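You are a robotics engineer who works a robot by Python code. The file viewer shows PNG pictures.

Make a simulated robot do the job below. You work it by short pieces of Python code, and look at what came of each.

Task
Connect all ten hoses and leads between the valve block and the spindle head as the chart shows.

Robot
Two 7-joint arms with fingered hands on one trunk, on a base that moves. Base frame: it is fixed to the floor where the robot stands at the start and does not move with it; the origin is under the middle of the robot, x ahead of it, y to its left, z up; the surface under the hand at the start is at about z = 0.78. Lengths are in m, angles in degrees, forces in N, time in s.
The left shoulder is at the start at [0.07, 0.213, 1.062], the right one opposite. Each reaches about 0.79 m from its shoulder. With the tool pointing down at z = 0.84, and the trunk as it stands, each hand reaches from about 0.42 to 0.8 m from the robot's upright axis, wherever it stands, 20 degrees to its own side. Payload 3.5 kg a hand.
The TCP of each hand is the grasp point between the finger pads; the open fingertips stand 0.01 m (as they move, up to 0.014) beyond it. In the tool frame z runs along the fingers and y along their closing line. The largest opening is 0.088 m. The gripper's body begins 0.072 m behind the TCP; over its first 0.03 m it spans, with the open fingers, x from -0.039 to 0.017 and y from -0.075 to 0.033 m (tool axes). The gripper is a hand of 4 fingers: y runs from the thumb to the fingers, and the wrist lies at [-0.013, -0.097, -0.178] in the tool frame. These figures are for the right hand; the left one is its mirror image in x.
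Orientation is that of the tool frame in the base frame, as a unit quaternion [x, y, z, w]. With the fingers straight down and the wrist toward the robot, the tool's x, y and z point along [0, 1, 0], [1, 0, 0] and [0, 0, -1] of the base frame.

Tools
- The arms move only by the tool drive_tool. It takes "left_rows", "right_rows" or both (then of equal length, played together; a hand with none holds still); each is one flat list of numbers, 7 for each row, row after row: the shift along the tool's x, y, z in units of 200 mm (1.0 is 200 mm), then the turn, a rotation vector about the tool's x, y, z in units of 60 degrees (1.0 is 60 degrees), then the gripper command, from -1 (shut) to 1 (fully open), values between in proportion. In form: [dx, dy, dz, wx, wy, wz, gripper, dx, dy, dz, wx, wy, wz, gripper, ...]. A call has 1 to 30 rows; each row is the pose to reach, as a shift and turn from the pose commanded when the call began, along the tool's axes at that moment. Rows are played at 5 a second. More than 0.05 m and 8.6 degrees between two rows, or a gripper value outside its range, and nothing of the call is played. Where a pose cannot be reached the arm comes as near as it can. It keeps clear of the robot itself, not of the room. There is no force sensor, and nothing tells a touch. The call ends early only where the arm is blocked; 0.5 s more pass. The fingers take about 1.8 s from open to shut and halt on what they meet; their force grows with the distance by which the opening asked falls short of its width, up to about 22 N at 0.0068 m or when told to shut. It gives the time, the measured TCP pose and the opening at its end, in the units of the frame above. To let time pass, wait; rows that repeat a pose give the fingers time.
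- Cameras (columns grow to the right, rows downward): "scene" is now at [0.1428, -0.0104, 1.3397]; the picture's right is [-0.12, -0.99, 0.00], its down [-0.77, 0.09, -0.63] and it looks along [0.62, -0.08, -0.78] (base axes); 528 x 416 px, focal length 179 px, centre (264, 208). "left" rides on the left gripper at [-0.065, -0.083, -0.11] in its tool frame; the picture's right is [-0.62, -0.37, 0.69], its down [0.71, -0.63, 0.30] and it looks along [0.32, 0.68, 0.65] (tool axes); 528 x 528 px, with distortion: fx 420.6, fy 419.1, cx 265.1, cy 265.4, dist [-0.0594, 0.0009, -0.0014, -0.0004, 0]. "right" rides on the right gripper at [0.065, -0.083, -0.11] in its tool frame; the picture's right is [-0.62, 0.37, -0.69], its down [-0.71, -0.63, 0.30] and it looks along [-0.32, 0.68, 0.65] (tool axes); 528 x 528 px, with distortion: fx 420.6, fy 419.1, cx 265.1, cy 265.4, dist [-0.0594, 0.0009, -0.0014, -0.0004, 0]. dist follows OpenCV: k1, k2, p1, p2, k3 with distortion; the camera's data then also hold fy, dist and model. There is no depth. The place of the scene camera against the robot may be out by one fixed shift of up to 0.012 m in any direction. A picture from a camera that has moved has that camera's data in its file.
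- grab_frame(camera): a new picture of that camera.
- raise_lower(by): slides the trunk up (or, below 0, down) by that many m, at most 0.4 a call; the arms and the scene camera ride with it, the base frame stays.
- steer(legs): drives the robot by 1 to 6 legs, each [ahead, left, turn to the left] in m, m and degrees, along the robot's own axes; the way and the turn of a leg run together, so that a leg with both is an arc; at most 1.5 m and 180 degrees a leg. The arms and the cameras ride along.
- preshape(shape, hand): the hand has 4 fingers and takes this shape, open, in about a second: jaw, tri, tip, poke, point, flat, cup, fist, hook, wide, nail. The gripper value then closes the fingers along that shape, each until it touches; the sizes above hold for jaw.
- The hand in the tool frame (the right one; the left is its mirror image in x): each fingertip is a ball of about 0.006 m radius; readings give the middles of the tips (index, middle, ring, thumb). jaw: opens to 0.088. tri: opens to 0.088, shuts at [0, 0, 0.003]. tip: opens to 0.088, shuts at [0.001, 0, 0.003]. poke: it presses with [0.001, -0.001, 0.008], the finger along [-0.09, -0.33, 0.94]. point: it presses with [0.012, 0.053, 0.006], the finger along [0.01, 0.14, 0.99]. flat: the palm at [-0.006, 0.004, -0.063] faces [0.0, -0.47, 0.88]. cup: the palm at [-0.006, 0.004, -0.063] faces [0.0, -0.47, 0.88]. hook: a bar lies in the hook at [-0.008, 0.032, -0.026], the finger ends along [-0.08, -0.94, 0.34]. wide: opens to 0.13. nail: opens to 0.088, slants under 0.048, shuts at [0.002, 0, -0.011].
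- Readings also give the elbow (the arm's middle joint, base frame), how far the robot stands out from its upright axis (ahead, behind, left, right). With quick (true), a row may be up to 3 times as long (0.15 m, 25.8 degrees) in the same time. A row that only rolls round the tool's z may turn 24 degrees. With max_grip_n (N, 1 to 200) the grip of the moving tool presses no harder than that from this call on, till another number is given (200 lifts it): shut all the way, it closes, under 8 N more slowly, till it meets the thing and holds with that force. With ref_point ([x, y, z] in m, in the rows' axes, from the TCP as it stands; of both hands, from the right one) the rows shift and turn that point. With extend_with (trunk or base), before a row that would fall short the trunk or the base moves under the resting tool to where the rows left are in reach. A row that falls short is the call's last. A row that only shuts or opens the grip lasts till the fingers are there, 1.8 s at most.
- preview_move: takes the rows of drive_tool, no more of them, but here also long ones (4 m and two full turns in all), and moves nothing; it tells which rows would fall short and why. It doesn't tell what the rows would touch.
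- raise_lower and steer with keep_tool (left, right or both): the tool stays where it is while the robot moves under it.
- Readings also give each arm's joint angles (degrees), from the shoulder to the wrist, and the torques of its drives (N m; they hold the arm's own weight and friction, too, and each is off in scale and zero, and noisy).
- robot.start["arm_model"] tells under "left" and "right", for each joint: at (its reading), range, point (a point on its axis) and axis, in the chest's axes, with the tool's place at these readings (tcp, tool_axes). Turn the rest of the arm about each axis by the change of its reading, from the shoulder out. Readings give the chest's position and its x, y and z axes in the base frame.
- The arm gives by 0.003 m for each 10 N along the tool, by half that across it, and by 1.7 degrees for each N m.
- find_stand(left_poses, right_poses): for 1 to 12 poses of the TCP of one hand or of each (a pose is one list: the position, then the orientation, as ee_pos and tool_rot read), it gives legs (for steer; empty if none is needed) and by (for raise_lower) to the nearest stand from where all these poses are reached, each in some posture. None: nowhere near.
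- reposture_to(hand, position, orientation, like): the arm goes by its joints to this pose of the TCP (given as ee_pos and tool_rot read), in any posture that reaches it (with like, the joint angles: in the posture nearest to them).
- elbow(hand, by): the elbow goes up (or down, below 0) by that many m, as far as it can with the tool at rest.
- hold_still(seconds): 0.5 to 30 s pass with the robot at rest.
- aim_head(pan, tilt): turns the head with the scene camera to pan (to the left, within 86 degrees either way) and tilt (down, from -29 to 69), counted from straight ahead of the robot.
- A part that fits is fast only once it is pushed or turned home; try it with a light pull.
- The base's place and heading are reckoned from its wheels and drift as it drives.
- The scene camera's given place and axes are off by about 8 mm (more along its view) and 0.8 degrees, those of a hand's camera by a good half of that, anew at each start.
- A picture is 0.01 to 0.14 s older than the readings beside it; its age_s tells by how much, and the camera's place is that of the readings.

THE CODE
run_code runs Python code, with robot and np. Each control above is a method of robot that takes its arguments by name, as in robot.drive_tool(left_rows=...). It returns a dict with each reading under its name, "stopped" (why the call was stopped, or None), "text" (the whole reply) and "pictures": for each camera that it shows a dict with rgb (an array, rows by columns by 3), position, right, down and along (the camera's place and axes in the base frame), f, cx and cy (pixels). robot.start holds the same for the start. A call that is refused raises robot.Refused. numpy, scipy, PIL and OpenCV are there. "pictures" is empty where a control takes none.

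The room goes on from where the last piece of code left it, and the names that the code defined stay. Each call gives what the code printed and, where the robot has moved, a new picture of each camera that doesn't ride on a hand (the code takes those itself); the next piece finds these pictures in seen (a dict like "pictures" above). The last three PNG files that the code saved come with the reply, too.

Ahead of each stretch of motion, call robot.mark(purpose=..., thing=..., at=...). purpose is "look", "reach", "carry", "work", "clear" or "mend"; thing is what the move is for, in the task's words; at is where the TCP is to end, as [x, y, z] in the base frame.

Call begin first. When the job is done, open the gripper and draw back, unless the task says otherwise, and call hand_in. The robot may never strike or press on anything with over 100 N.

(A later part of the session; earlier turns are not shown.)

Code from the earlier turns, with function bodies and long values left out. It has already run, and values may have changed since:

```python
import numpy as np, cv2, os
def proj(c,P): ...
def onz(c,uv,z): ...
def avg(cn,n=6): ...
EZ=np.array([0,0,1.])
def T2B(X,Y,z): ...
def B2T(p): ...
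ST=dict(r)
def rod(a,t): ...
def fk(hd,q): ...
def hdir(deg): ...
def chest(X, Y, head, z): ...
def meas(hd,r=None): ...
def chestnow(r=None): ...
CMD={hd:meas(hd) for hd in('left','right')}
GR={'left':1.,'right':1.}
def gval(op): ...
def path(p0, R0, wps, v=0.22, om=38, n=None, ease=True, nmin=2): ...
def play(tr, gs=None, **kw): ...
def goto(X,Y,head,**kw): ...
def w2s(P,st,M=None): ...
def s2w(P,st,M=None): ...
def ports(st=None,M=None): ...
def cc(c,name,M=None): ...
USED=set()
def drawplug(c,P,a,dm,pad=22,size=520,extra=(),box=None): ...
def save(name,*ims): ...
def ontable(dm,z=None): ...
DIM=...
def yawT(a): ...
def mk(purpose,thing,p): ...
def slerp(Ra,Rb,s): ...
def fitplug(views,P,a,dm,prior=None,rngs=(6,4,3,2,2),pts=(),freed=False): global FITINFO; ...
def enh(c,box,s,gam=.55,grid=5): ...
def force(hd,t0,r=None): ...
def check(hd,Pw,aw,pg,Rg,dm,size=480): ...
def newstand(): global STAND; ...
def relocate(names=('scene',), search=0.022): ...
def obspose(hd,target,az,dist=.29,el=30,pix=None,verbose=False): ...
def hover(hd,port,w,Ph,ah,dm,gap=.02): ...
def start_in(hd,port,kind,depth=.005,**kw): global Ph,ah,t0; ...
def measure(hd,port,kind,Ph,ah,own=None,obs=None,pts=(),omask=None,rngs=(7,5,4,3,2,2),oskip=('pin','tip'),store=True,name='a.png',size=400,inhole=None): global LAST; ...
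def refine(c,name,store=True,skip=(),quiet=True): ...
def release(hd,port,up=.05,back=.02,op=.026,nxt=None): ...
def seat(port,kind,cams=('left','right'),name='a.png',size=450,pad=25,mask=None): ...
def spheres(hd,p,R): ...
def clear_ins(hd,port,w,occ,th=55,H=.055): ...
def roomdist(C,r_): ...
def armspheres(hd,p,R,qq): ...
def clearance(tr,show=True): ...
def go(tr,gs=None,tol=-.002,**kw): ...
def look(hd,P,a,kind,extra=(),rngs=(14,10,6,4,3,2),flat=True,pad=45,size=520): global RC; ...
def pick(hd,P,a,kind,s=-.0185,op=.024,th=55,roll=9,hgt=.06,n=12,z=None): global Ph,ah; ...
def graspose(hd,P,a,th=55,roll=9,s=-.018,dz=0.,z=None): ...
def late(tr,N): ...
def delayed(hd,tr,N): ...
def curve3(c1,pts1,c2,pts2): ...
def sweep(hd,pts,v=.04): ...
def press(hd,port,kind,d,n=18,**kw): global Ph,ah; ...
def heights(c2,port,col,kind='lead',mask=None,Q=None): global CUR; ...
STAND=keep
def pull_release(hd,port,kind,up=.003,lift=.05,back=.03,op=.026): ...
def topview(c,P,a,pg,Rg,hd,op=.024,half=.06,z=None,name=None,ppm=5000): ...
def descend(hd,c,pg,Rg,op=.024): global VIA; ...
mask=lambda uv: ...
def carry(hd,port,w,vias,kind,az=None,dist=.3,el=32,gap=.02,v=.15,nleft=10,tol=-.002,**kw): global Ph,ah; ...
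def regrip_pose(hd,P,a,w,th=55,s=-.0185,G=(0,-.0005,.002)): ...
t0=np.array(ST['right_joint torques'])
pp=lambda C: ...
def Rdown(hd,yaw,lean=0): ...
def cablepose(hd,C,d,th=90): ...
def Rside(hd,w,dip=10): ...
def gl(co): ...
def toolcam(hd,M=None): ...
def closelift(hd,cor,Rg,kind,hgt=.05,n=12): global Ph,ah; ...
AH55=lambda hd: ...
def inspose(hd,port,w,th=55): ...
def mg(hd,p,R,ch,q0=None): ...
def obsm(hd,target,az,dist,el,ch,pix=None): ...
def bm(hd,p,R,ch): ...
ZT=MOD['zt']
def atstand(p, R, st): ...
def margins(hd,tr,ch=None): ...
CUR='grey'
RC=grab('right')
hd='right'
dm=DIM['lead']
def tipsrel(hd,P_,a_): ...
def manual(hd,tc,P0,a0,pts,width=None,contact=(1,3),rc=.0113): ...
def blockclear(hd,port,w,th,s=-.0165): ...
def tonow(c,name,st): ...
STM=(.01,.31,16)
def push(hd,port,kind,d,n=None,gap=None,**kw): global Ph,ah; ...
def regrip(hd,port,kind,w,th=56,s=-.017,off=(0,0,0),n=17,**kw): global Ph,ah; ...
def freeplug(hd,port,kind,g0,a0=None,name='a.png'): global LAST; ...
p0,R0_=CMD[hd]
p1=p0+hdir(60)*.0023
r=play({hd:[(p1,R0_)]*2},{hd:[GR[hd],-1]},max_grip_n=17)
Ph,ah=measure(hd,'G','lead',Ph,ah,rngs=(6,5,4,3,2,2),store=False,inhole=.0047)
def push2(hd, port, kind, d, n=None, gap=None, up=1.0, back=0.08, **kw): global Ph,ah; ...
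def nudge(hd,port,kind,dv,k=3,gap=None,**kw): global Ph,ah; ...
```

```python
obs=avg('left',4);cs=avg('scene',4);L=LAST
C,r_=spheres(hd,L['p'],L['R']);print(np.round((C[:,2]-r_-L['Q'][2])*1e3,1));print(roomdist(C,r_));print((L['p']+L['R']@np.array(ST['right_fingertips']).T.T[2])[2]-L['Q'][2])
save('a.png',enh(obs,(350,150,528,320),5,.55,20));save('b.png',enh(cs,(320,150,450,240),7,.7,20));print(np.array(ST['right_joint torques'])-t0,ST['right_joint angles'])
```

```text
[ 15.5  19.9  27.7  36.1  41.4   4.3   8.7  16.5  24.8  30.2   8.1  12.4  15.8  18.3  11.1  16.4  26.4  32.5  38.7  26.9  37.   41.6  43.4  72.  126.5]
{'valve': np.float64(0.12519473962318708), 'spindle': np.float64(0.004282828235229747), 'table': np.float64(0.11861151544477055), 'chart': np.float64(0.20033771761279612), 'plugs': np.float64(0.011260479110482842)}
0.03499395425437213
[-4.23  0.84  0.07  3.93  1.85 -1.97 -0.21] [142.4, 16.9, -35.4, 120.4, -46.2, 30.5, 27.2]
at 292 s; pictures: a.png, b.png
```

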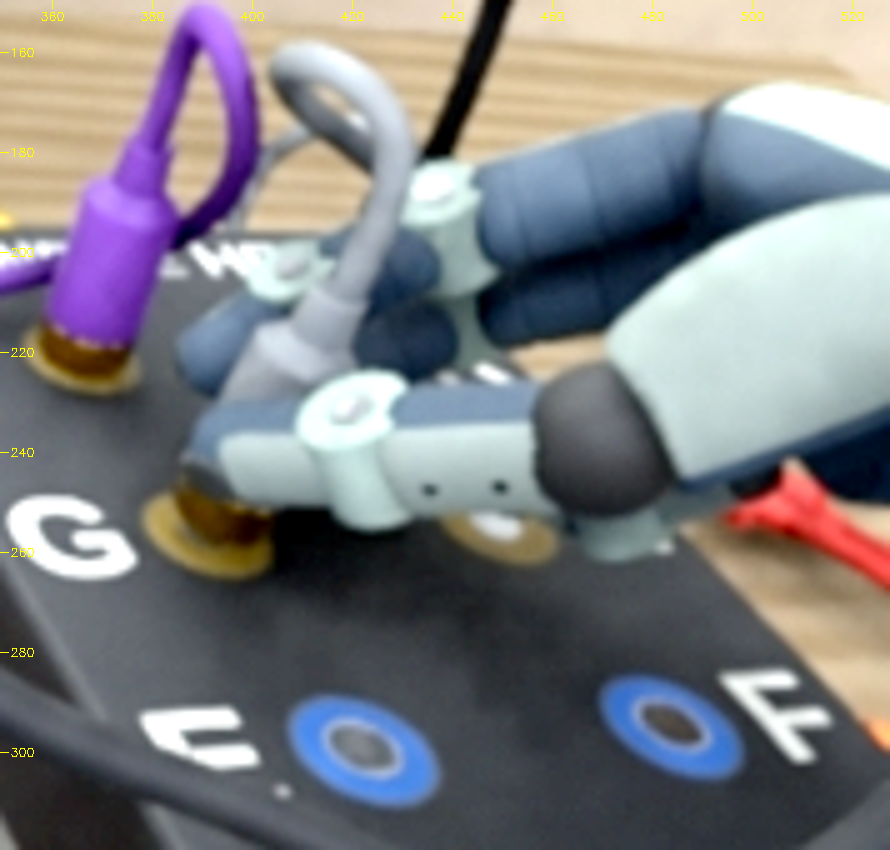

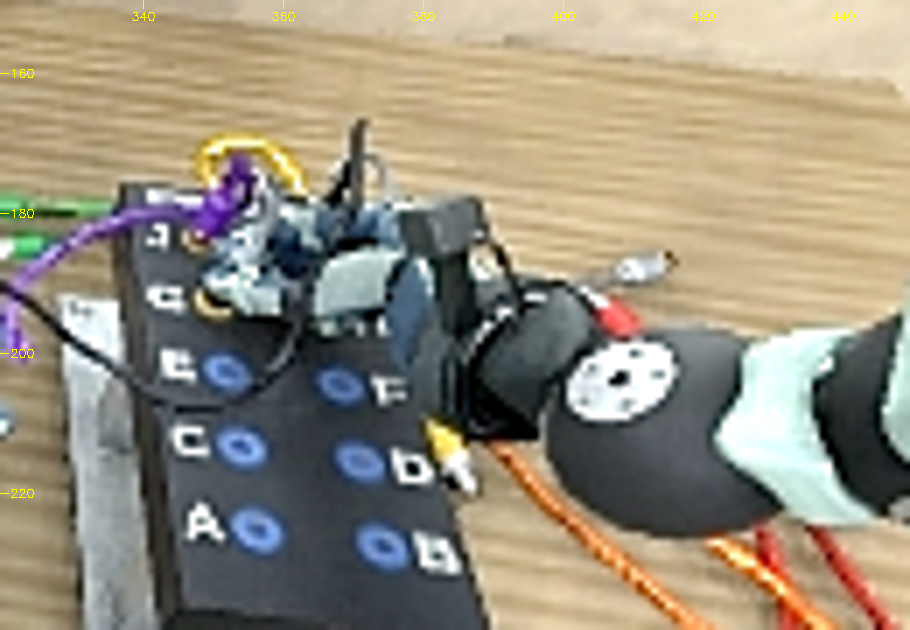

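```python
def forceat(hd,t0,pt,r=None):
    r=r or ST;q=np.radians(r[hd+'_joint angles']);pp,RR,P,A=fk(hd,q);J=np.cross(A,pp+RR@np.array(pt)-P)
    w=1/np.array([.6,.6,.4,.3,.1,.1,.1]);dt=np.array(r[hd+'_joint torques'])-t0
    x=np.linalg.lstsq(J*w[:,None],-dt*w,rcond=None)[0];return B2T(chestnow(r)[1]@x).round(1),(J@x+dt).round(2)
for pt in ([-.012,0,.01],[0,0,0],[-.028,.02,-.022],[-.028,.0,-.03],[-.035,.012,-.06]): print(pt,*forceat(hd,t0,pt))
cb=L['cb'];im=obs['rgb'].copy();im=cv2.resize(im[150:320,350:528],None,fx=5,fy=5,interpolation=cv2.INTER_CUBIC)
for c_,rr in zip(C[10:14],r_[10:14]):
    u=proj(cb,c_);d_=(c_-cb['position'])@cb['along'];cv2.circle(im,(int((u[0]-350+.5)*5),int((u[1]-150+.5)*5)),int(420*rr/d_*5),(255,0,0),1)
    u=proj(cb,np.r_[c_[:2],L['Q'][2]]);cv2.circle(im,(int((u[0]-350+.5)*5),int((u[1]-150+.5)*5)),3,(255,255,0),-1)
save('a.png',im)
```

```text
[-0.012, 0, 0.01] [ 3.8 -0.4 11. ] [ 1.43 -0.34  0.59  0.11  0.12 -0.02  0.14]
[0, 0, 0] [ 3.8 -0.5 11.3] [ 1.48 -0.34  0.55  0.1   0.12 -0.04  0.16]
[-0.028, 0.02, -0.022] [ 2.4  0.2 12.7] [ 1.9  -1.04  0.71  0.01  0.16 -0.09 -0.29]
[-0.028, 0.0, -0.03] [ 3.1 -0.1 13.5] [ 2.06 -1.01  0.61 -0.14  0.15 -0.12 -0.17]
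[-0.035, 0.012, -0.06] [ 1.9  0.8 14.9] [ 2.35 -1.65  0.75 -0.1   0.24 -0.24 -0.54]
at 292 s; pictures: a.png
```

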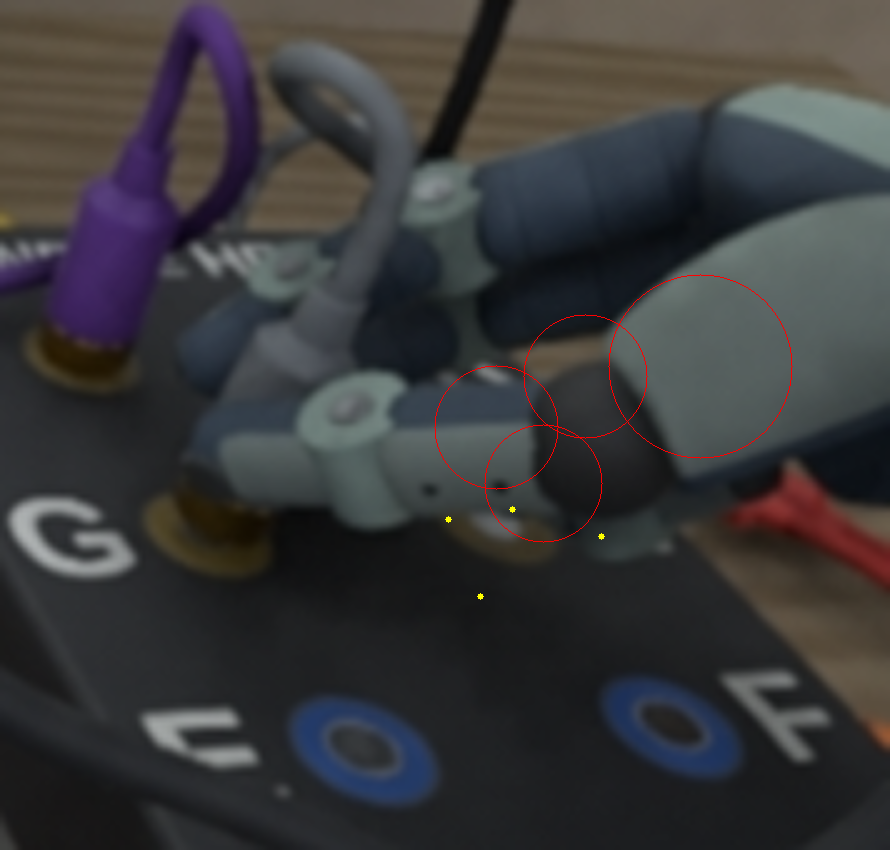

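```python
def right_up(hd,port,kind,d=.002,up=1.,dv=(0,0,0),k=3,gap=None,n=None,**kw):
    global Ph,ah
    L=LAST;g0=L['P'][2]-L['Q'][2];ax=np.cross(L['a'],-EZ);an=up*np.arcsin(np.linalg.norm(ax));ax=ax/max(np.linalg.norm(ax),1e-9);p0,R0_=CMD[hd];tr=[]
    for i in range(k):
        f_=(i+1)/k;dR=rod(ax,an*f_);tr.append((p0+(dR-np.eye(3))@(L['p']-L['Q'])+f_*(T2B(*dv)-[0,0,d]),dR@R0_))
    mk('work',CUR+' '+kind+' home in port '+port,tr[-1][0])
    r=play({hd:tr},**({'max_grip_n':n} if n else {}));print('F',force(hd,t0),r[hd+'_opening'])
    Ph,ah=measure(hd,port,kind,Ph,ah,rngs=(7,5,4,3,2,2),store=False,inhole=gap if gap is not None else max(.001,g0-.0015),**kw);print('give',(B2T(LAST['p']-CMD[hd][0])*1e3).round(1));tipsrel(hd,Ph,ah)
right_up(hd,'G','lead',d=.003,up=1.2,dv=(.0005,-.0015,0),n=22)
```

```text
F [ 2.2  3.9 10.9] 0.0098
r:E 1.4mm/0.0px l:2,8,A,C,E,F 0.7mm/0.3px tip-port T mm [ 0.2  0.3 -7.9] nut gap 2.1 tilt [2.1 2.5] in hand [-11.5   0.5   6.7] [-0.696 -0.028  0.718] [23, 28]
give [0.2 1.4 5.4]
index s -16.4 e 9.8 y 5.3 r 11.1
middle s -6.4 e 1.0 y 9.4 r 9.5
thumb s -13.2 e 4.5 y -9.7 r 10.6
at 293 s; pictures: scene, a.png
```

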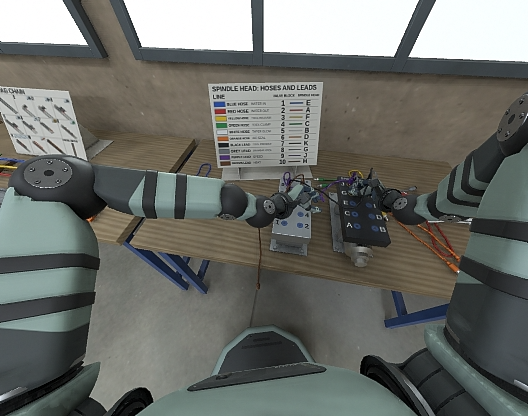

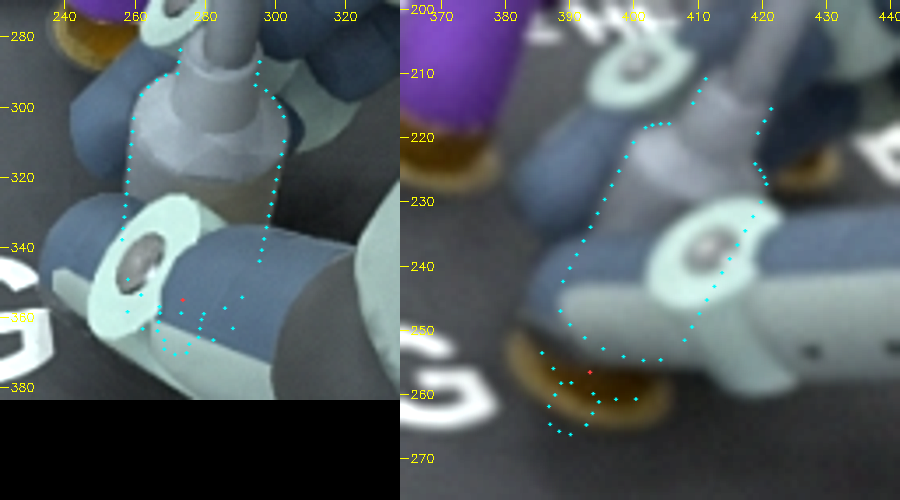

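```python
p0,R0_=CMD[hd];pc=p0+[0,0,.005];w_=hdir(60)
pg,Rg,_,_=regrip_pose(hd,ports()['G']+[0,0,.0015],-EZ,60,th=56,s=-.019,G=(0,-.0005,.0035))
mk('work','grey lead in port G, fresh grip',pg)
tr=[(pc-[0,0,.002],R0_),(pc,R0_),(pc,R0_)]+path(pc,R0_,[(pg,Rg)],n=3,ease=False)
r=play({hd:tr},{hd:[GR[hd],gval(.022)]})
Ph,ah=freeplug(hd,'G','lead',.0018);heights(LAST['cb'],'J','purple');heights(LAST['cb'],'G','grey')
```

```text
r:E,F 0.7mm/0.1px l:2,8,A,C,E,F,G 0.7mm/0.3px gap 1.5 tilt [1.1 3.3] [33, 36] tool-cmd [-0.5 -0.2  0.4]
index s -26.7 e 4.7 y 16.6 r 17.3
middle s -14.5 e -3.9 y 16.5 r 17.0
thumb s -20.1 e 0.3 y -18.6 r 18.6
J gap by front edge, by rear edge [np.float64(0.38), np.float64(0.99)]
G gap by front edge, by rear edge [np.float64(-0.26), np.float64(2.16)]
at 295 s; pictures: scene, a.png
```

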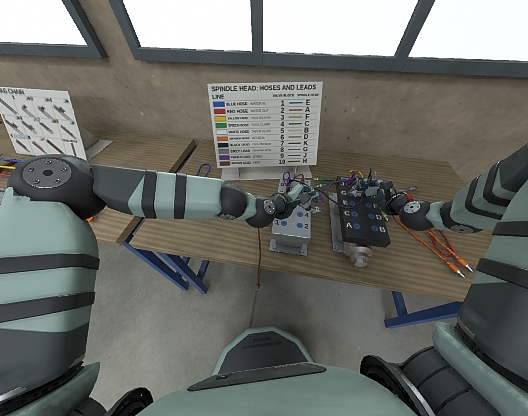

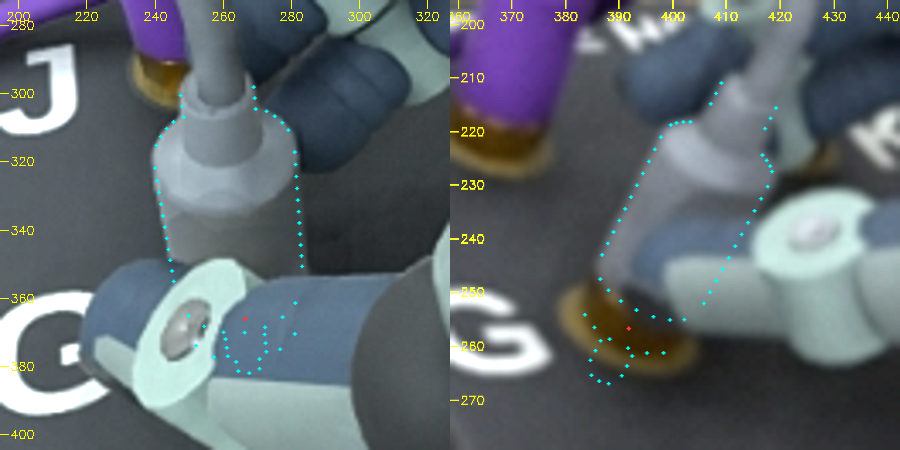

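```python
p0,R0_=CMD[hd];p1=p0-[0,0,.0015]
r=play({hd:[(p1,R0_)]*2},{hd:[GR[hd],-1]},max_grip_n=20);print(r['right_opening'])
LAST['p']=LAST['p']-[0,0,.0015];push2(hd,'G','lead',.011,gap=.0012,back=.04)
```

```text
0.0095
F [ 1.   1.1 16. ] 0.008
r:E,F 0.9mm/0.1px l:2,8,A,C,E,F,G 1.3mm/0.4px tip-port T mm [-0.2  0.6 -8.8] nut gap 1.1 tilt [-1.6  3.5] in hand [-12.5  -0.5  11.4] [-0.771 -0.078  0.632] [24, 30]
give [0.2 0.4 7.9]
index s -21.3 e 5.8 y 7.9 r 9.8
middle s -10.7 e -3.7 y 10.0 r 10.7
thumb s -17.0 e 2.5 y -11.2 r 11.5
at 297 s; pictures: scene, a.png
```

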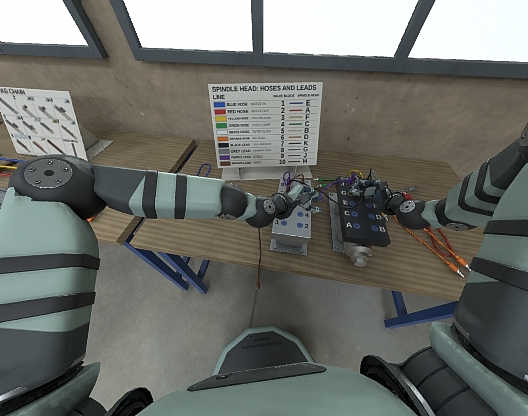

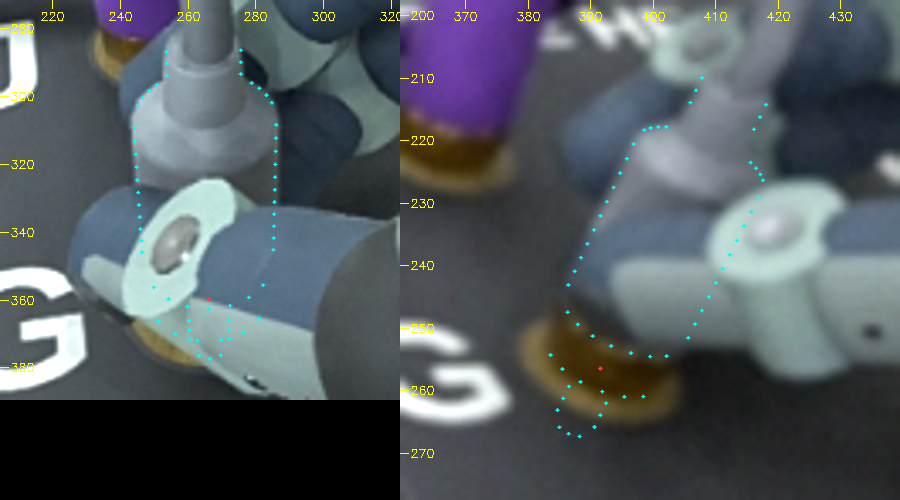

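```python
def pulltest(hd,port,kind,up=.005,**kw):
    global Ph,ah
    p1,R1_=CMD[hd];p2=(p1+LAST['p'])/2;p2[2]=LAST['p'][2]+.0015+up;mk('work',CUR+' '+kind+' in port '+port+', light pull',p2)
    r=play({hd:path(p1,R1_,[(p2,R1_)],n=3)});print('pull F',force(hd,t0))
    Ph,ah=measure(hd,port,kind,Ph,ah,rngs=(6,5,4,3,2,2),store=False,inhole=.0012,name='c.png',**kw);return LAST['P'][2]-LAST['Q'][2]
def letgo(hd,port,wps,op=.026,v=.12,down=.003,extra=None):
    USED.add(port);p1,R1_=CMD[hd];p1=p1-[0,0,down];w=hdir(yawT(R1_[:,2]))
    W=[(p1+[0,0,up]-w*back,R1_) for up,back in wps]+(extra or []);mk('clear',CUR+' plug in port '+port,W[-1][0])
    return play({hd:[(p1,R1_)]*2+path(p1,R1_,W,v=v)},{hd:[gval(op)]})
g=pulltest(hd,'G','lead')
if g<.0022:
    r=letgo(hd,'G',[(.01,.025),(.03,.08)]);V=seat('G','lead');save('b.png',V[0]['rgb'],V[-1]['rgb'])
```

```text
pull F [ 3.6  4.5 -7.3]
r:E,F 0.6mm/0.1px l:8,A,C,E,F,G 0.3mm/0.3px tip-port T mm [ 0.1  0.9 -8.9] nut gap 1.1 tilt [0.2 4.9] in hand [-14.7  -0.2  13.4] [-0.741 -0.048  0.67 ] [23, 33]
l:2,8,A,C,E,F,H 1.2mm/0.3px r:E,F,H 1.5mm/0.1px G nut gap 1.3 tilt [2.8 3.3] [49, 43]
at 300 s; pictures: scene, c.png, a.png, b.png
```

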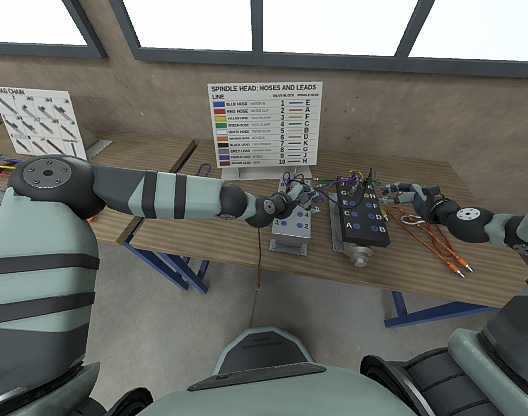

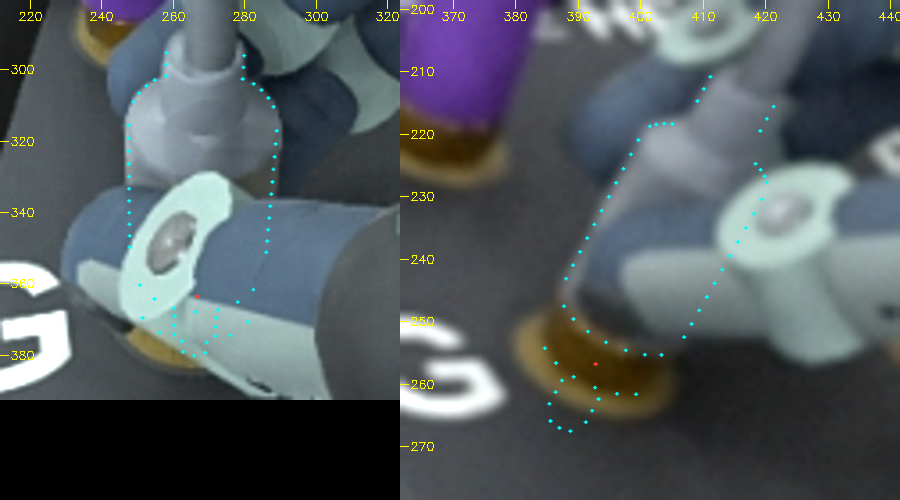

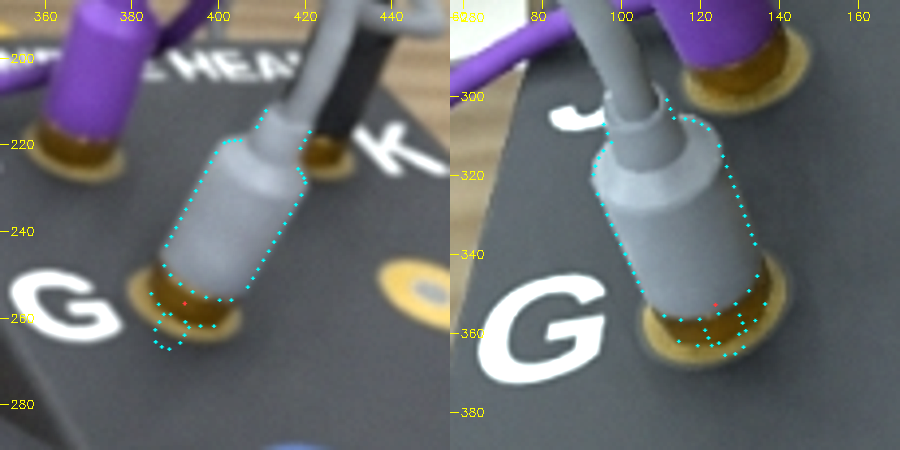

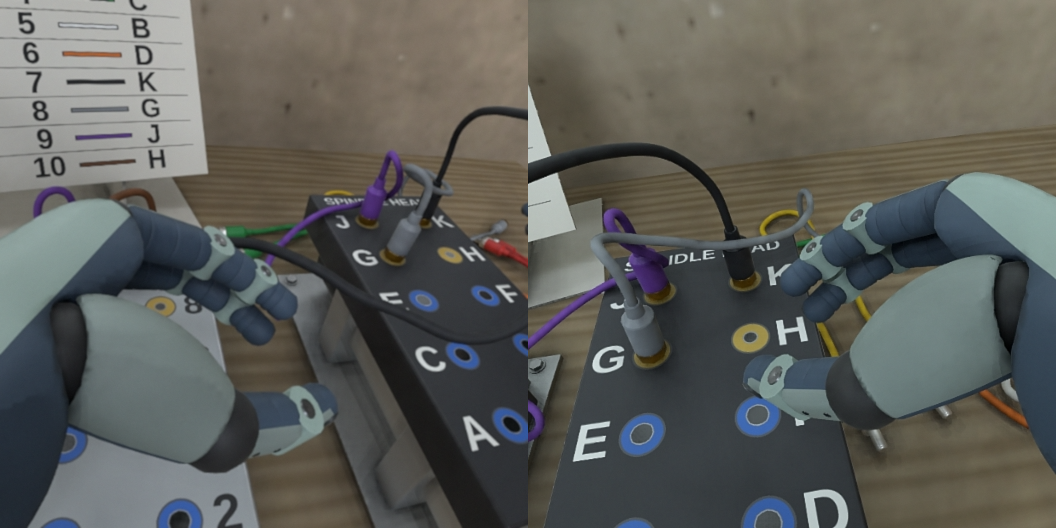

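```python
V=[refine(avg('left',3),'left',False),refine(avg('right',3),'right',False)]
for port,col in (('G','grey'),('K','black'),('J','purple')):
    CUR=col;Q=ports()[port];P,a=fitplug([(c,None,['pin','tip']) for c in V],Q+[0,0,.001],-EZ,DIM['lead'],None,rngs=(4,3,2,2))
    print(port,(B2T(P-Q)*1e3).round(1),np.degrees(B2T(a)[:2]).round(1),FITINFO)
CUR='grey';cs=avg('scene',4);save('a.png',enh(cs,(330,140,470,250),7,.8,20));save('b.png',enh(V[0],(400,130,528,280),6,.7,20))
```

```text
l:2,8,A,C,E,F,H 1.2mm/0.3px r:E,F,H 1.5mm/0.1px G [-0.7 -0.2  1.5] [2.  3.2] [49, 43]
K [-0.3  0.8  1.4] [ 0.9 -2.1] [38, 40]
J [-0.4  0.3  1.5] [ 0.7 -2.7] [48, 42]
at 300 s; pictures: a.png, b.png
```

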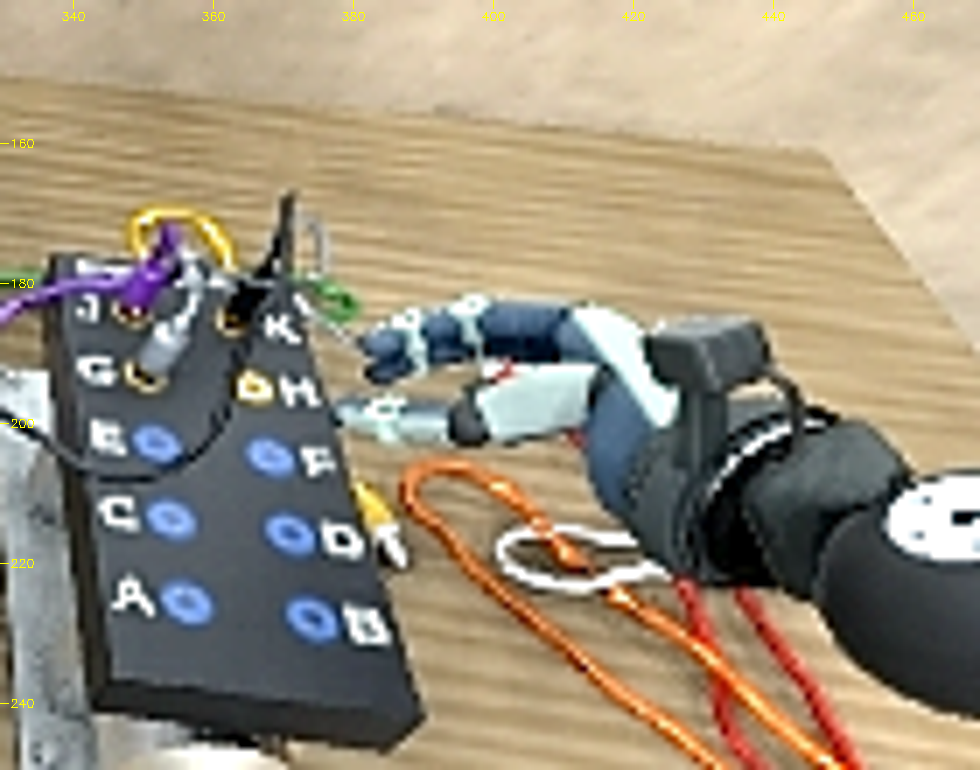

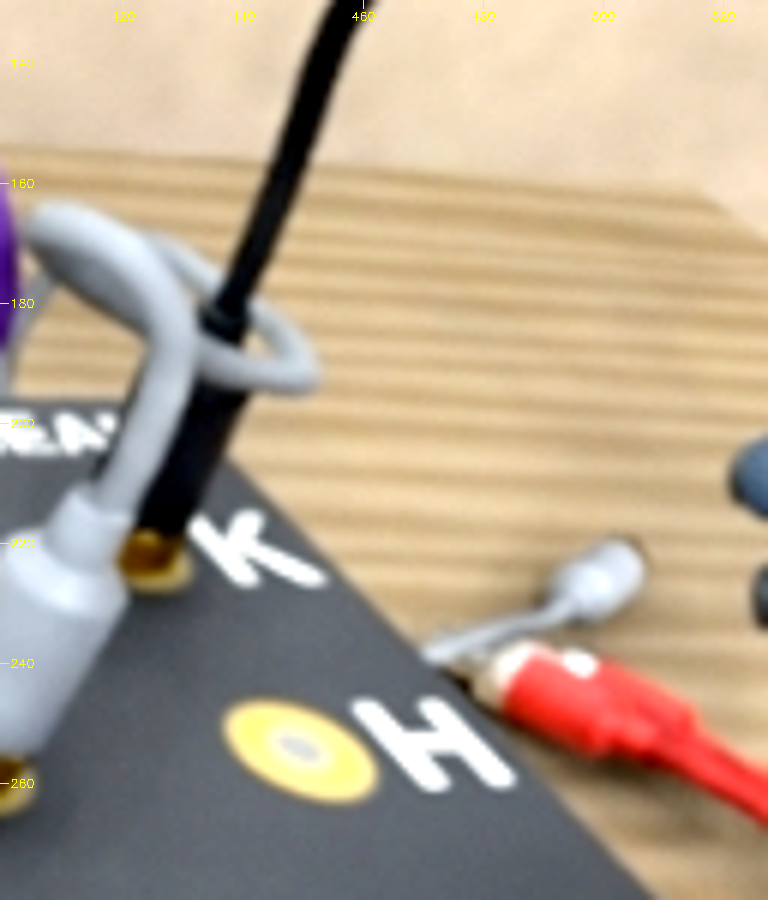

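```python
cl=V[0];A_=onz(cl,(496,229),ZT+.0072);B_=onz(cl,(503,223),ZT+.0072);print(B2T(A_),B2T(B_),B2T(onz(cl,(470,238),ZT+.003)),'red',B2T(onz(cl,(482,242),ZT+.007)))
c4=cc(cs,'scene');print(B2T(onz(c4,(409,188),ZT+.007)),B2T(onz(c4,(415,186.5),ZT+.007)))
P,a=fitplug([(cl,None,['pin','tip'])],B_+hdir(-55)*.005,hdir(-55),DIM['lead'],ontable(DIM['lead']),rngs=(4,3,2,2));print(B2T(P),yawT(a),FITINFO)
save('a.png',drawplug(cl,P,a,DIM['lead'],15,400))
pg,Rg=graspose(hd,P,a,60,8,-.016)
for st in [STM,(.06,.26,10),(.08,.22,8),(.06,.22,0)]:
    ch_=chest(*st,1.06);print(st,bm(hd,pg,Rg,ch_),[(w,bm(hd,*inspose(hd,'8',w,58),ch_),obsm('left',ports()['8']+[0,0,.015],w+80,.31,32,ch_)) for w in (50,65)])
```

```text
[ 0.7981 -0.1834  0.7884] [ 0.8129 -0.2084  0.7884] [ 0.7835 -0.1293  0.7842] red [ 0.7692 -0.1366  0.7882]
[ 0.8036 -0.1838  0.7882] [ 0.8177 -0.2125  0.7882]
[ 0.8128 -0.2077  0.7874] -58.196655642043595 [49]
(0.01, 0.31, 16) -99 [(50, 23, 52), (65, 25, 30)]
(0.06, 0.26, 10) 33 [(50, 21, 35), (65, 22, 14)]
(0.08, 0.22, 8) 53 [(50, 15, 32), (65, 24, 11)]
(0.06, 0.22, 0) 21 [(50, 21, 31), (65, 35, 9)]
at 300 s; pictures: a.png
```

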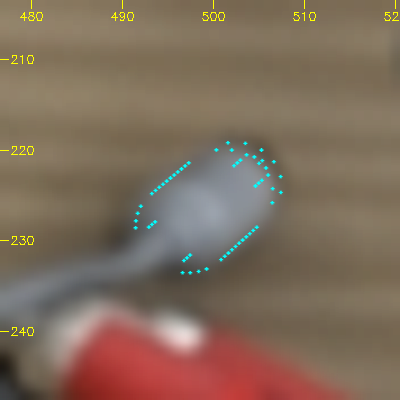

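```python
ST2=(.06,.26,10);Pw=s2w(P,STAND)
mk('reach','grey lead',pg)
r=goto(*ST2,keep_tool='left');newstand();relocate(('scene',));P=w2s(Pw,STAND)
pg,Rg=graspose(hd,P,a,60,8,-.016);p0,R0_=CMD[hd]
trr=path(p0,R0_,[(T2B(.70,-.14,.93),slerp(R0_,Rg,.55)),(pg+[0,0,.045],Rg)],v=.2,om=42)
po,Ro=obspose('left',ports()['8']+[0,0,.015],138,.32,32);print(B2T(po))
trl=path(*CMD['left'],[(T2B(.47,.33,.98),slerp(CMD['left'][1],Ro,.5)),(po,Ro)],n=len(trr))
print(margins('right',trr),margins('left',trl))
r=go({'right':trr,'left':trl},{'right':[gval(.024)]})
P,a=look(hd,P,a,'lead');pg,Rg=graspose(hd,P,a,60,8,-.016);topview(cc(RC,hd),P,a,pg,Rg,hd,name='b.png')
```

```text
stand [ 0.06   0.261 10.     1.06 ] offset [-3.6  1.5  0.1  0.1  0.1  6.3] [['1', '2', 'A', 'B', 'C', 'D', 'E', 'F', 'H']] res 0.4
[0.5094 0.4235 0.932 ]
[21, 22, 23, 25, 26, 28, 30, 32, 34, 36, 39, 42, 37, 34] [14, 12, 11, 9, 8, 7, 6, 7, 8, 10, 13, 16, 19, 20]
rows 14 near: {}
plug [ 0.81   -0.207   0.7885] u -59.8 pitch -2.1 [49]
at 306 s; pictures: scene, a.png, b.png
```

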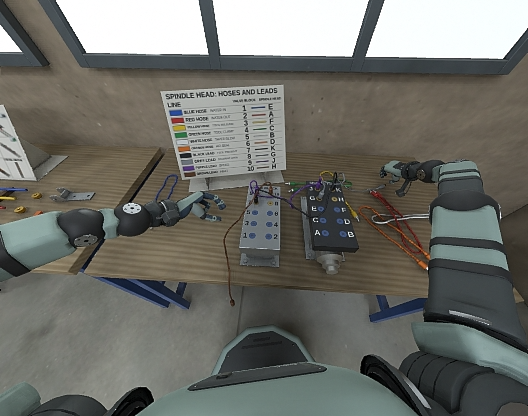

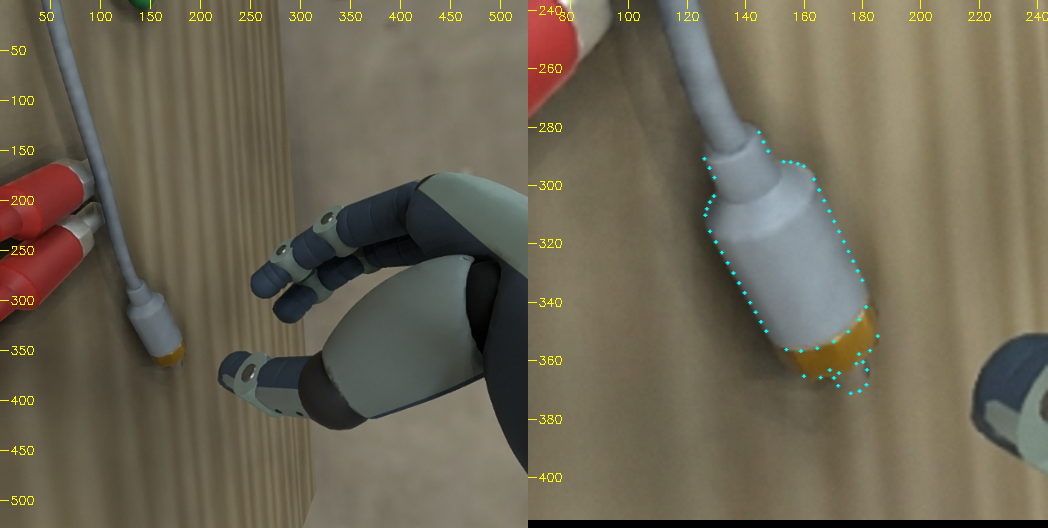

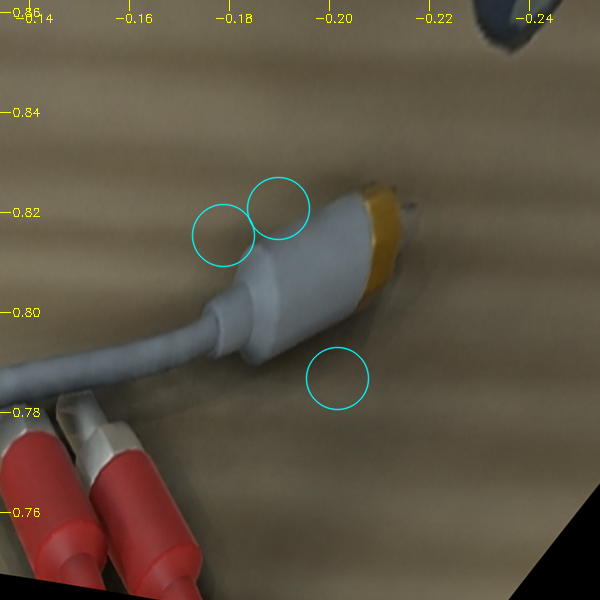

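```python
def down(hd,P,a,kind,s=-.016,op=.024,th=60,roll=8,z=None,dz=0.):
    global Ph,ah,GRASP,t0
    dm=DIM[kind];pg,Rg=graspose(hd,P,a,th,roll,s,dz=dz,z=z);mk('reach',CUR+' '+kind,pg);t0=np.array(ST[hd+'_joint torques'])
    descend(hd,RC,pg,Rg,op);Ph,ah,d,im=check(hd,P,a,pg,Rg,dm,450);GRASP=dict(pg=pg,Rg=Rg,a=a,d=d,im=im)
    tipsrel(hd,Ph,ah);print(ST[hd+'_fingertips'],'F',force(hd,t0),'err',(B2T(meas(hd)[0]-CMD[hd][0])*1e3).round(1));save('a.png',im)
down(hd,P,a,'lead')
```

```text
plug off plan T mm [-2.3  0.  -0.7] [33]
index s -19.7 e 4.2 y 21.2 r 21.6
middle s -7.2 e -5.6 y 20.4 r 21.2
thumb s -15.1 e -1.2 y -14.7 r 14.7
[[0.0067, 0.0186, 0.004], [-0.009, 0.018, 0.002], [-0.022, -0.006, -0.0458], [-0.0003, -0.0172, 0.0019]] F [ 2.9 -0.5 -1.3] err [ 0.5  0.8 -0. ]
at 307 s; pictures: scene, a.png
```

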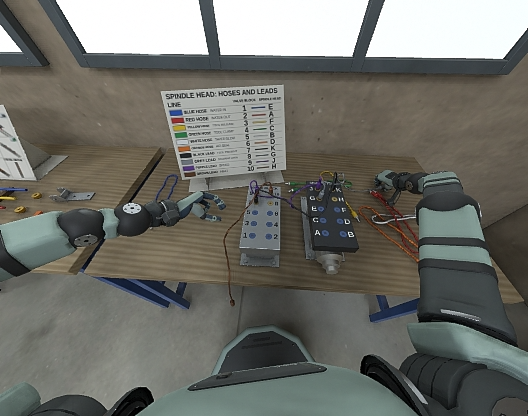

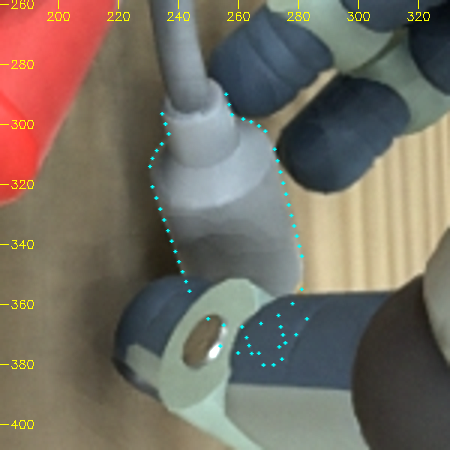

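```python
Ph=Ph+.002*np.array([-.32,.68,.65])
closelift(hd,[0,0,-.002],GRASP['Rg'],'lead',hgt=.06);tipsrel(hd,Ph,ah)
```

```text
opening 0.007
axis at grip [ 2.2 -1.8  3.6] theta 58.8 [22]
index s -21.1 e 2.3 y 10.6 r 10.8
middle s -9.0 e -6.5 y 9.6 r 11.6
thumb s -16.1 e -2.8 y -9.9 r 10.3
at 311 s; pictures: scene, a.png
```

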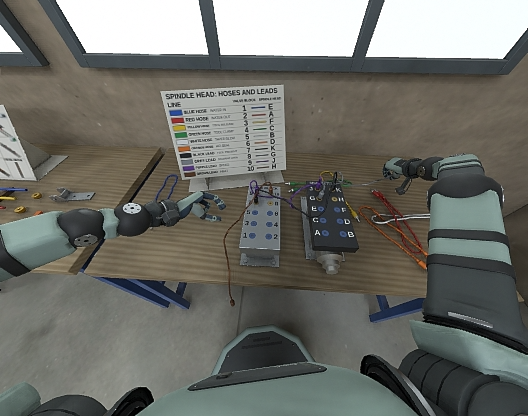

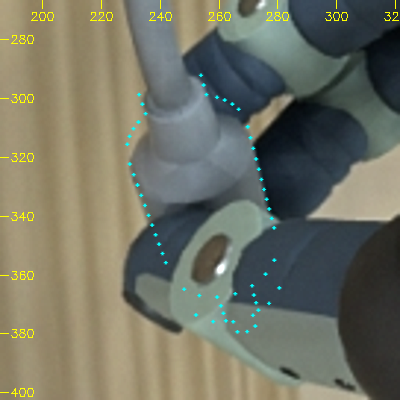

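```python
W8=58;ph,Ri=hover(hd,'8',W8,Ph,ah,dm);p0,R0_=CMD[hd]
vias=[(T2B(.765,-.09,.99),.35),(T2B(.735,.06,1.05),.7),(T2B(.67,.21,1.02),.95),(ph+T2B(.005,-.005,.03),1.)]
tr=path(p0,R0_,[(p,slerp(R0_,Ri,s)) for p,s in vias]+[(ph,Ri)],v=.16);print(margins(hd,tr));w_=clearance({hd:tr})
if min(margins(hd,tr))>3: carry(hd,'8',W8,vias,'lead',v=.16);tipsrel(hd,Ph,ah)
```

```text
[42, 42, 42, 42, 41, 38, 35, 33, 31, 28, 25, 23, 20, 16, 13, 12, 24, 25, 22, 20, 19, 19, 20]
rows 23 near: {'r-plugs': (19, 22)}
rows 23 near: {'r-plugs': (19, 22)}
opening 0.0061
r:6,8 0.9mm/0.0px l:1,3,4,5,6,8 0.4mm/0.1px tip-port T mm [ 5.9  0.9 14.6] nut gap 24.5 tilt [3.7 5.1] in hand [-14.5   0.7  18.1] [-0.79   0.033  0.613] [17, 39]
index s -26.2 e 2.8 y 8.8 r 9.2
middle s -14.0 e -8.6 y 7.9 r 11.7
thumb s -20.7 e -4.2 y -11.6 r 12.3
at 316 s; pictures: scene, a.png, b.png
```

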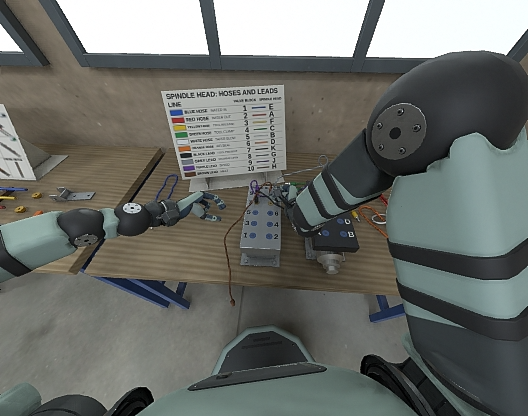

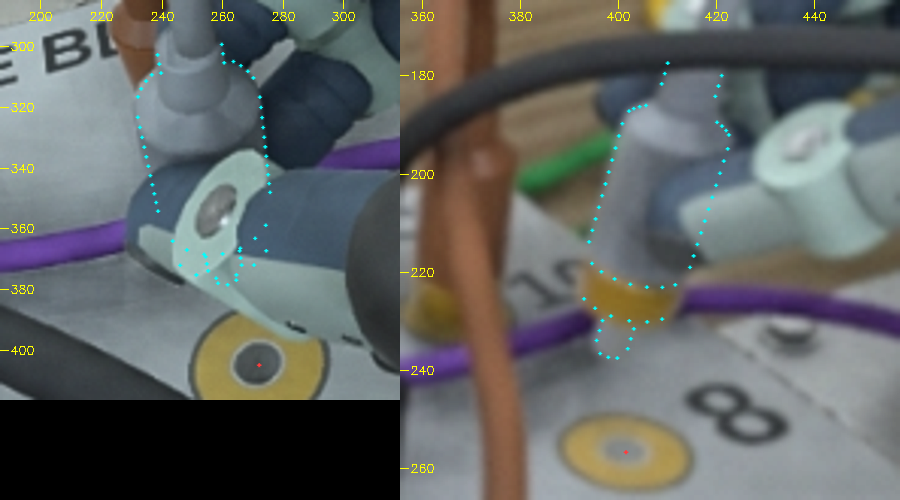

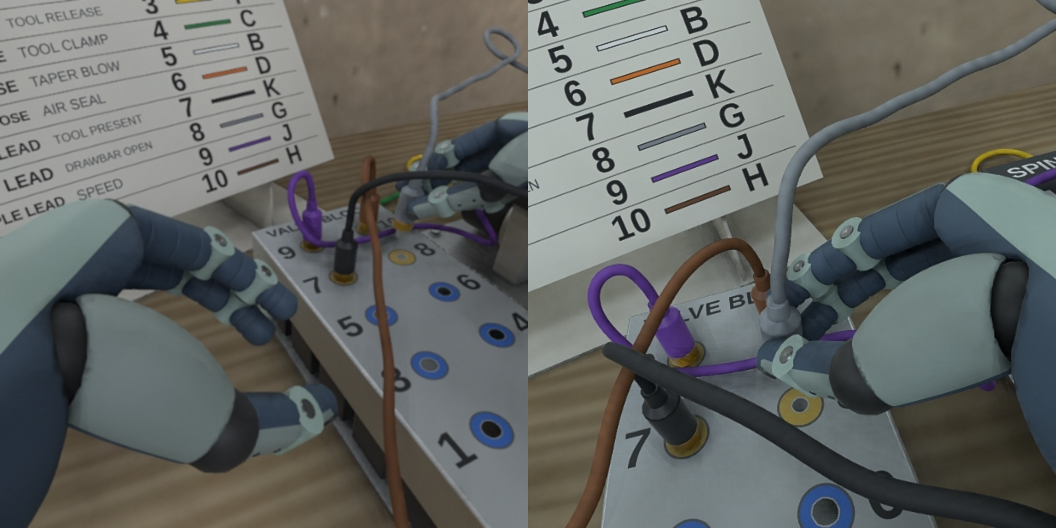

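```python
start_in(hd,'8','lead',depth=.0065);tipsrel(hd,Ph,ah);print('give',(B2T(LAST['p']-CMD[hd][0])*1e3).round(1))
```

```text
F [ 0.8 -0.4  4. ] 0.0066
r:5,6 1.6mm/0.0px l:1,3,4,5,6,8 0.4mm/0.1px tip-port T mm [ 1.2  0.3 -2. ] nut gap 8.0 tilt [ 0.9 -0.1] in hand [-12.9   0.5  17.3] [-0.789  0.041  0.613] [25, 39]
index s -24.3 e 2.4 y 9.1 r 9.4
middle s -12.9 e -7.8 y 7.9 r 11.1
thumb s -20.3 e -3.4 y -11.8 r 12.3
give [ 2.4 -2.1  1.1]
at 318 s; pictures: scene, a.png
```

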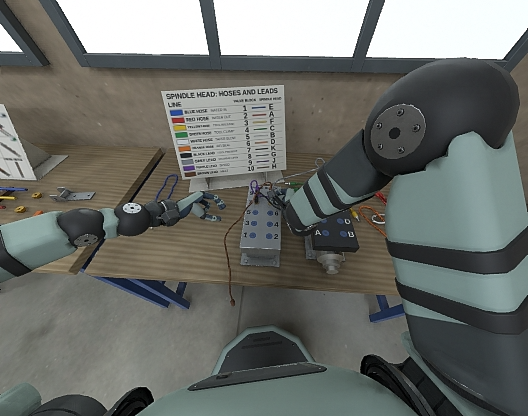

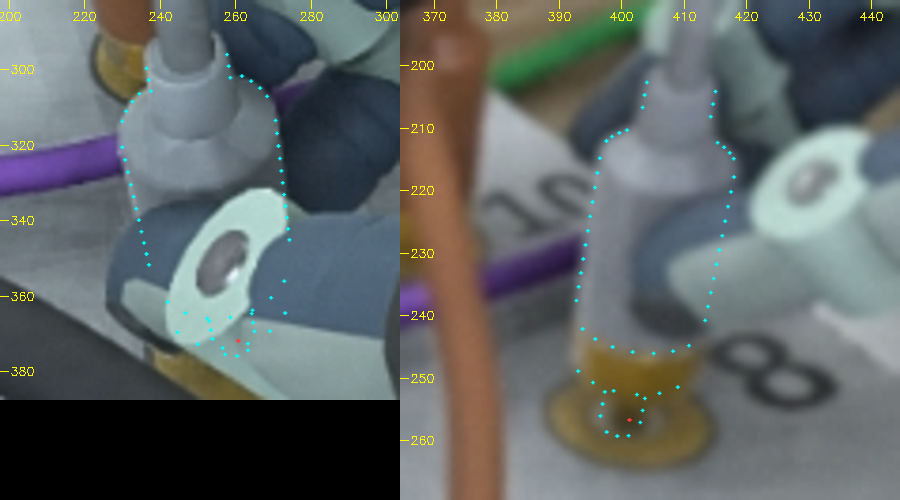

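```python
right_up(hd,'8','lead',d=.006,up=1.,dv=(-.0008,0,0),k=3,gap=.006,n=14)
```

```text
F [ 4. -1. 10.] 0.0069
r:5,6 0.9mm/0.0px l:1,3,4,5,6,8 1.7mm/0.1px tip-port T mm [ 0.   0.2 -4.4] nut gap 5.5 tilt [-1.5  2. ] in hand [-12.5   0.1  16.7] [-0.781 -0.002  0.624] [24, 40]
give [ 2.8 -2.6  4.1]
index s -23.3 e 2.4 y 8.7 r 9.0
middle s -13.2 e -8.0 y 8.4 r 11.6
thumb s -18.9 e -3.8 y -10.4 r 11.1
at 319 s; pictures: scene, a.png
```

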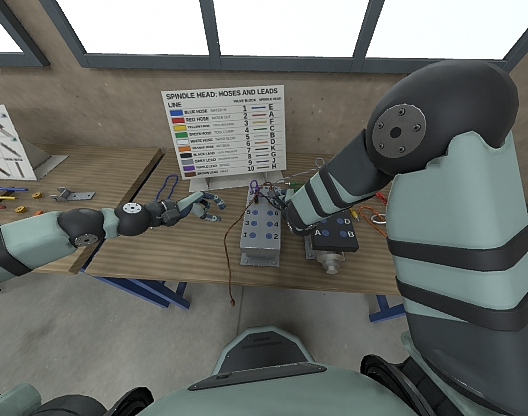

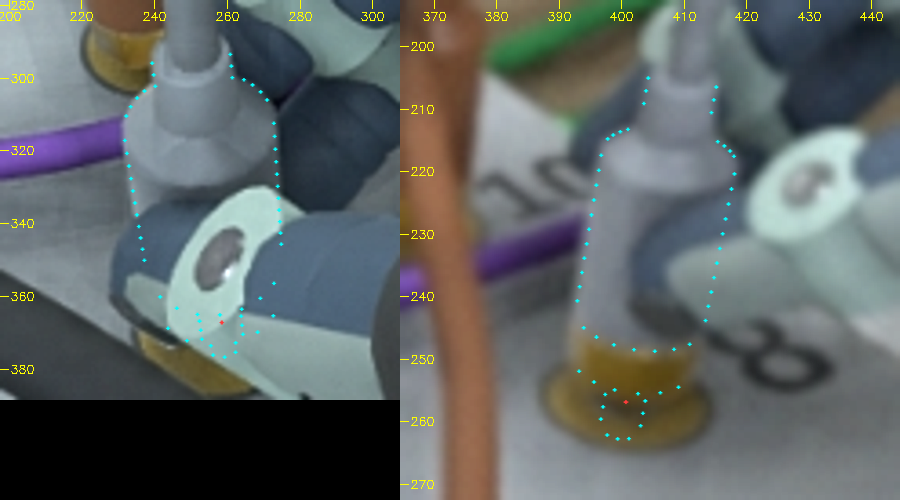

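```python
right_up(hd,'8','lead',d=.008,up=1.,dv=(.0012,0,0),k=4,gap=.002,n=16)
```

```text
F [-0.7 -0.5 15.8] 0.0074
r:5,6 0.7mm/0.0px l:1,3,4,5,6,8 0.6mm/0.2px tip-port T mm [-0.1  0.2 -8.8] nut gap 1.2 tilt [-1.9 -0.1] in hand [-11.9  -0.5  15.9] [-0.795 -0.031  0.605] [24, 40]
give [ 2.2 -2.5  6.7]
index s -23.4 e 2.5 y 9.0 r 9.4
middle s -11.5 e -7.6 y 9.5 r 12.2
thumb s -18.7 e -3.6 y -10.4 r 11.0
at 320 s; pictures: scene, a.png
```

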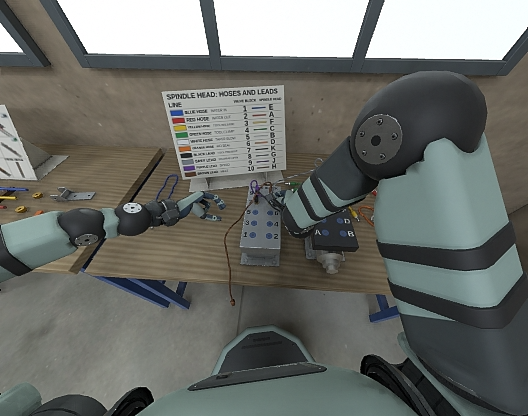

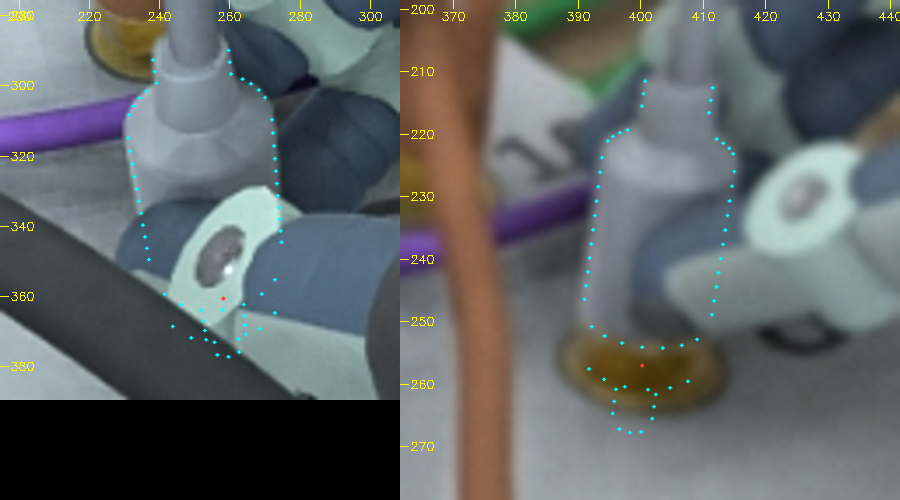

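```python
g=pulltest(hd,'8','lead',up=.004)
if g<.0022:
    r=letgo(hd,'8',[(.015,.015),(.09,.05)]);V=seat('8','lead');save('b.png',V[0]['rgb'],V[-1]['rgb'])
```

```text
pull F [ 0.1  1.8 -4.8]
r:5,6 0.7mm/0.0px l:1,3,4,5,6,8 1.8mm/0.1px tip-port T mm [ 0.   0.2 -8.9] nut gap 1.1 tilt [-0.4  0.4] in hand [-14.4  -0.6  17.9] [-0.774 -0.004  0.633] [23, 40]
l:1,3,4,5,6 1.8mm/0.1px r:6 1.7mm/0.0px 8 nut gap 0.6 tilt [-0.6  1.3] [39, 25]
at 324 s; pictures: scene, c.png, a.png, b.png
```

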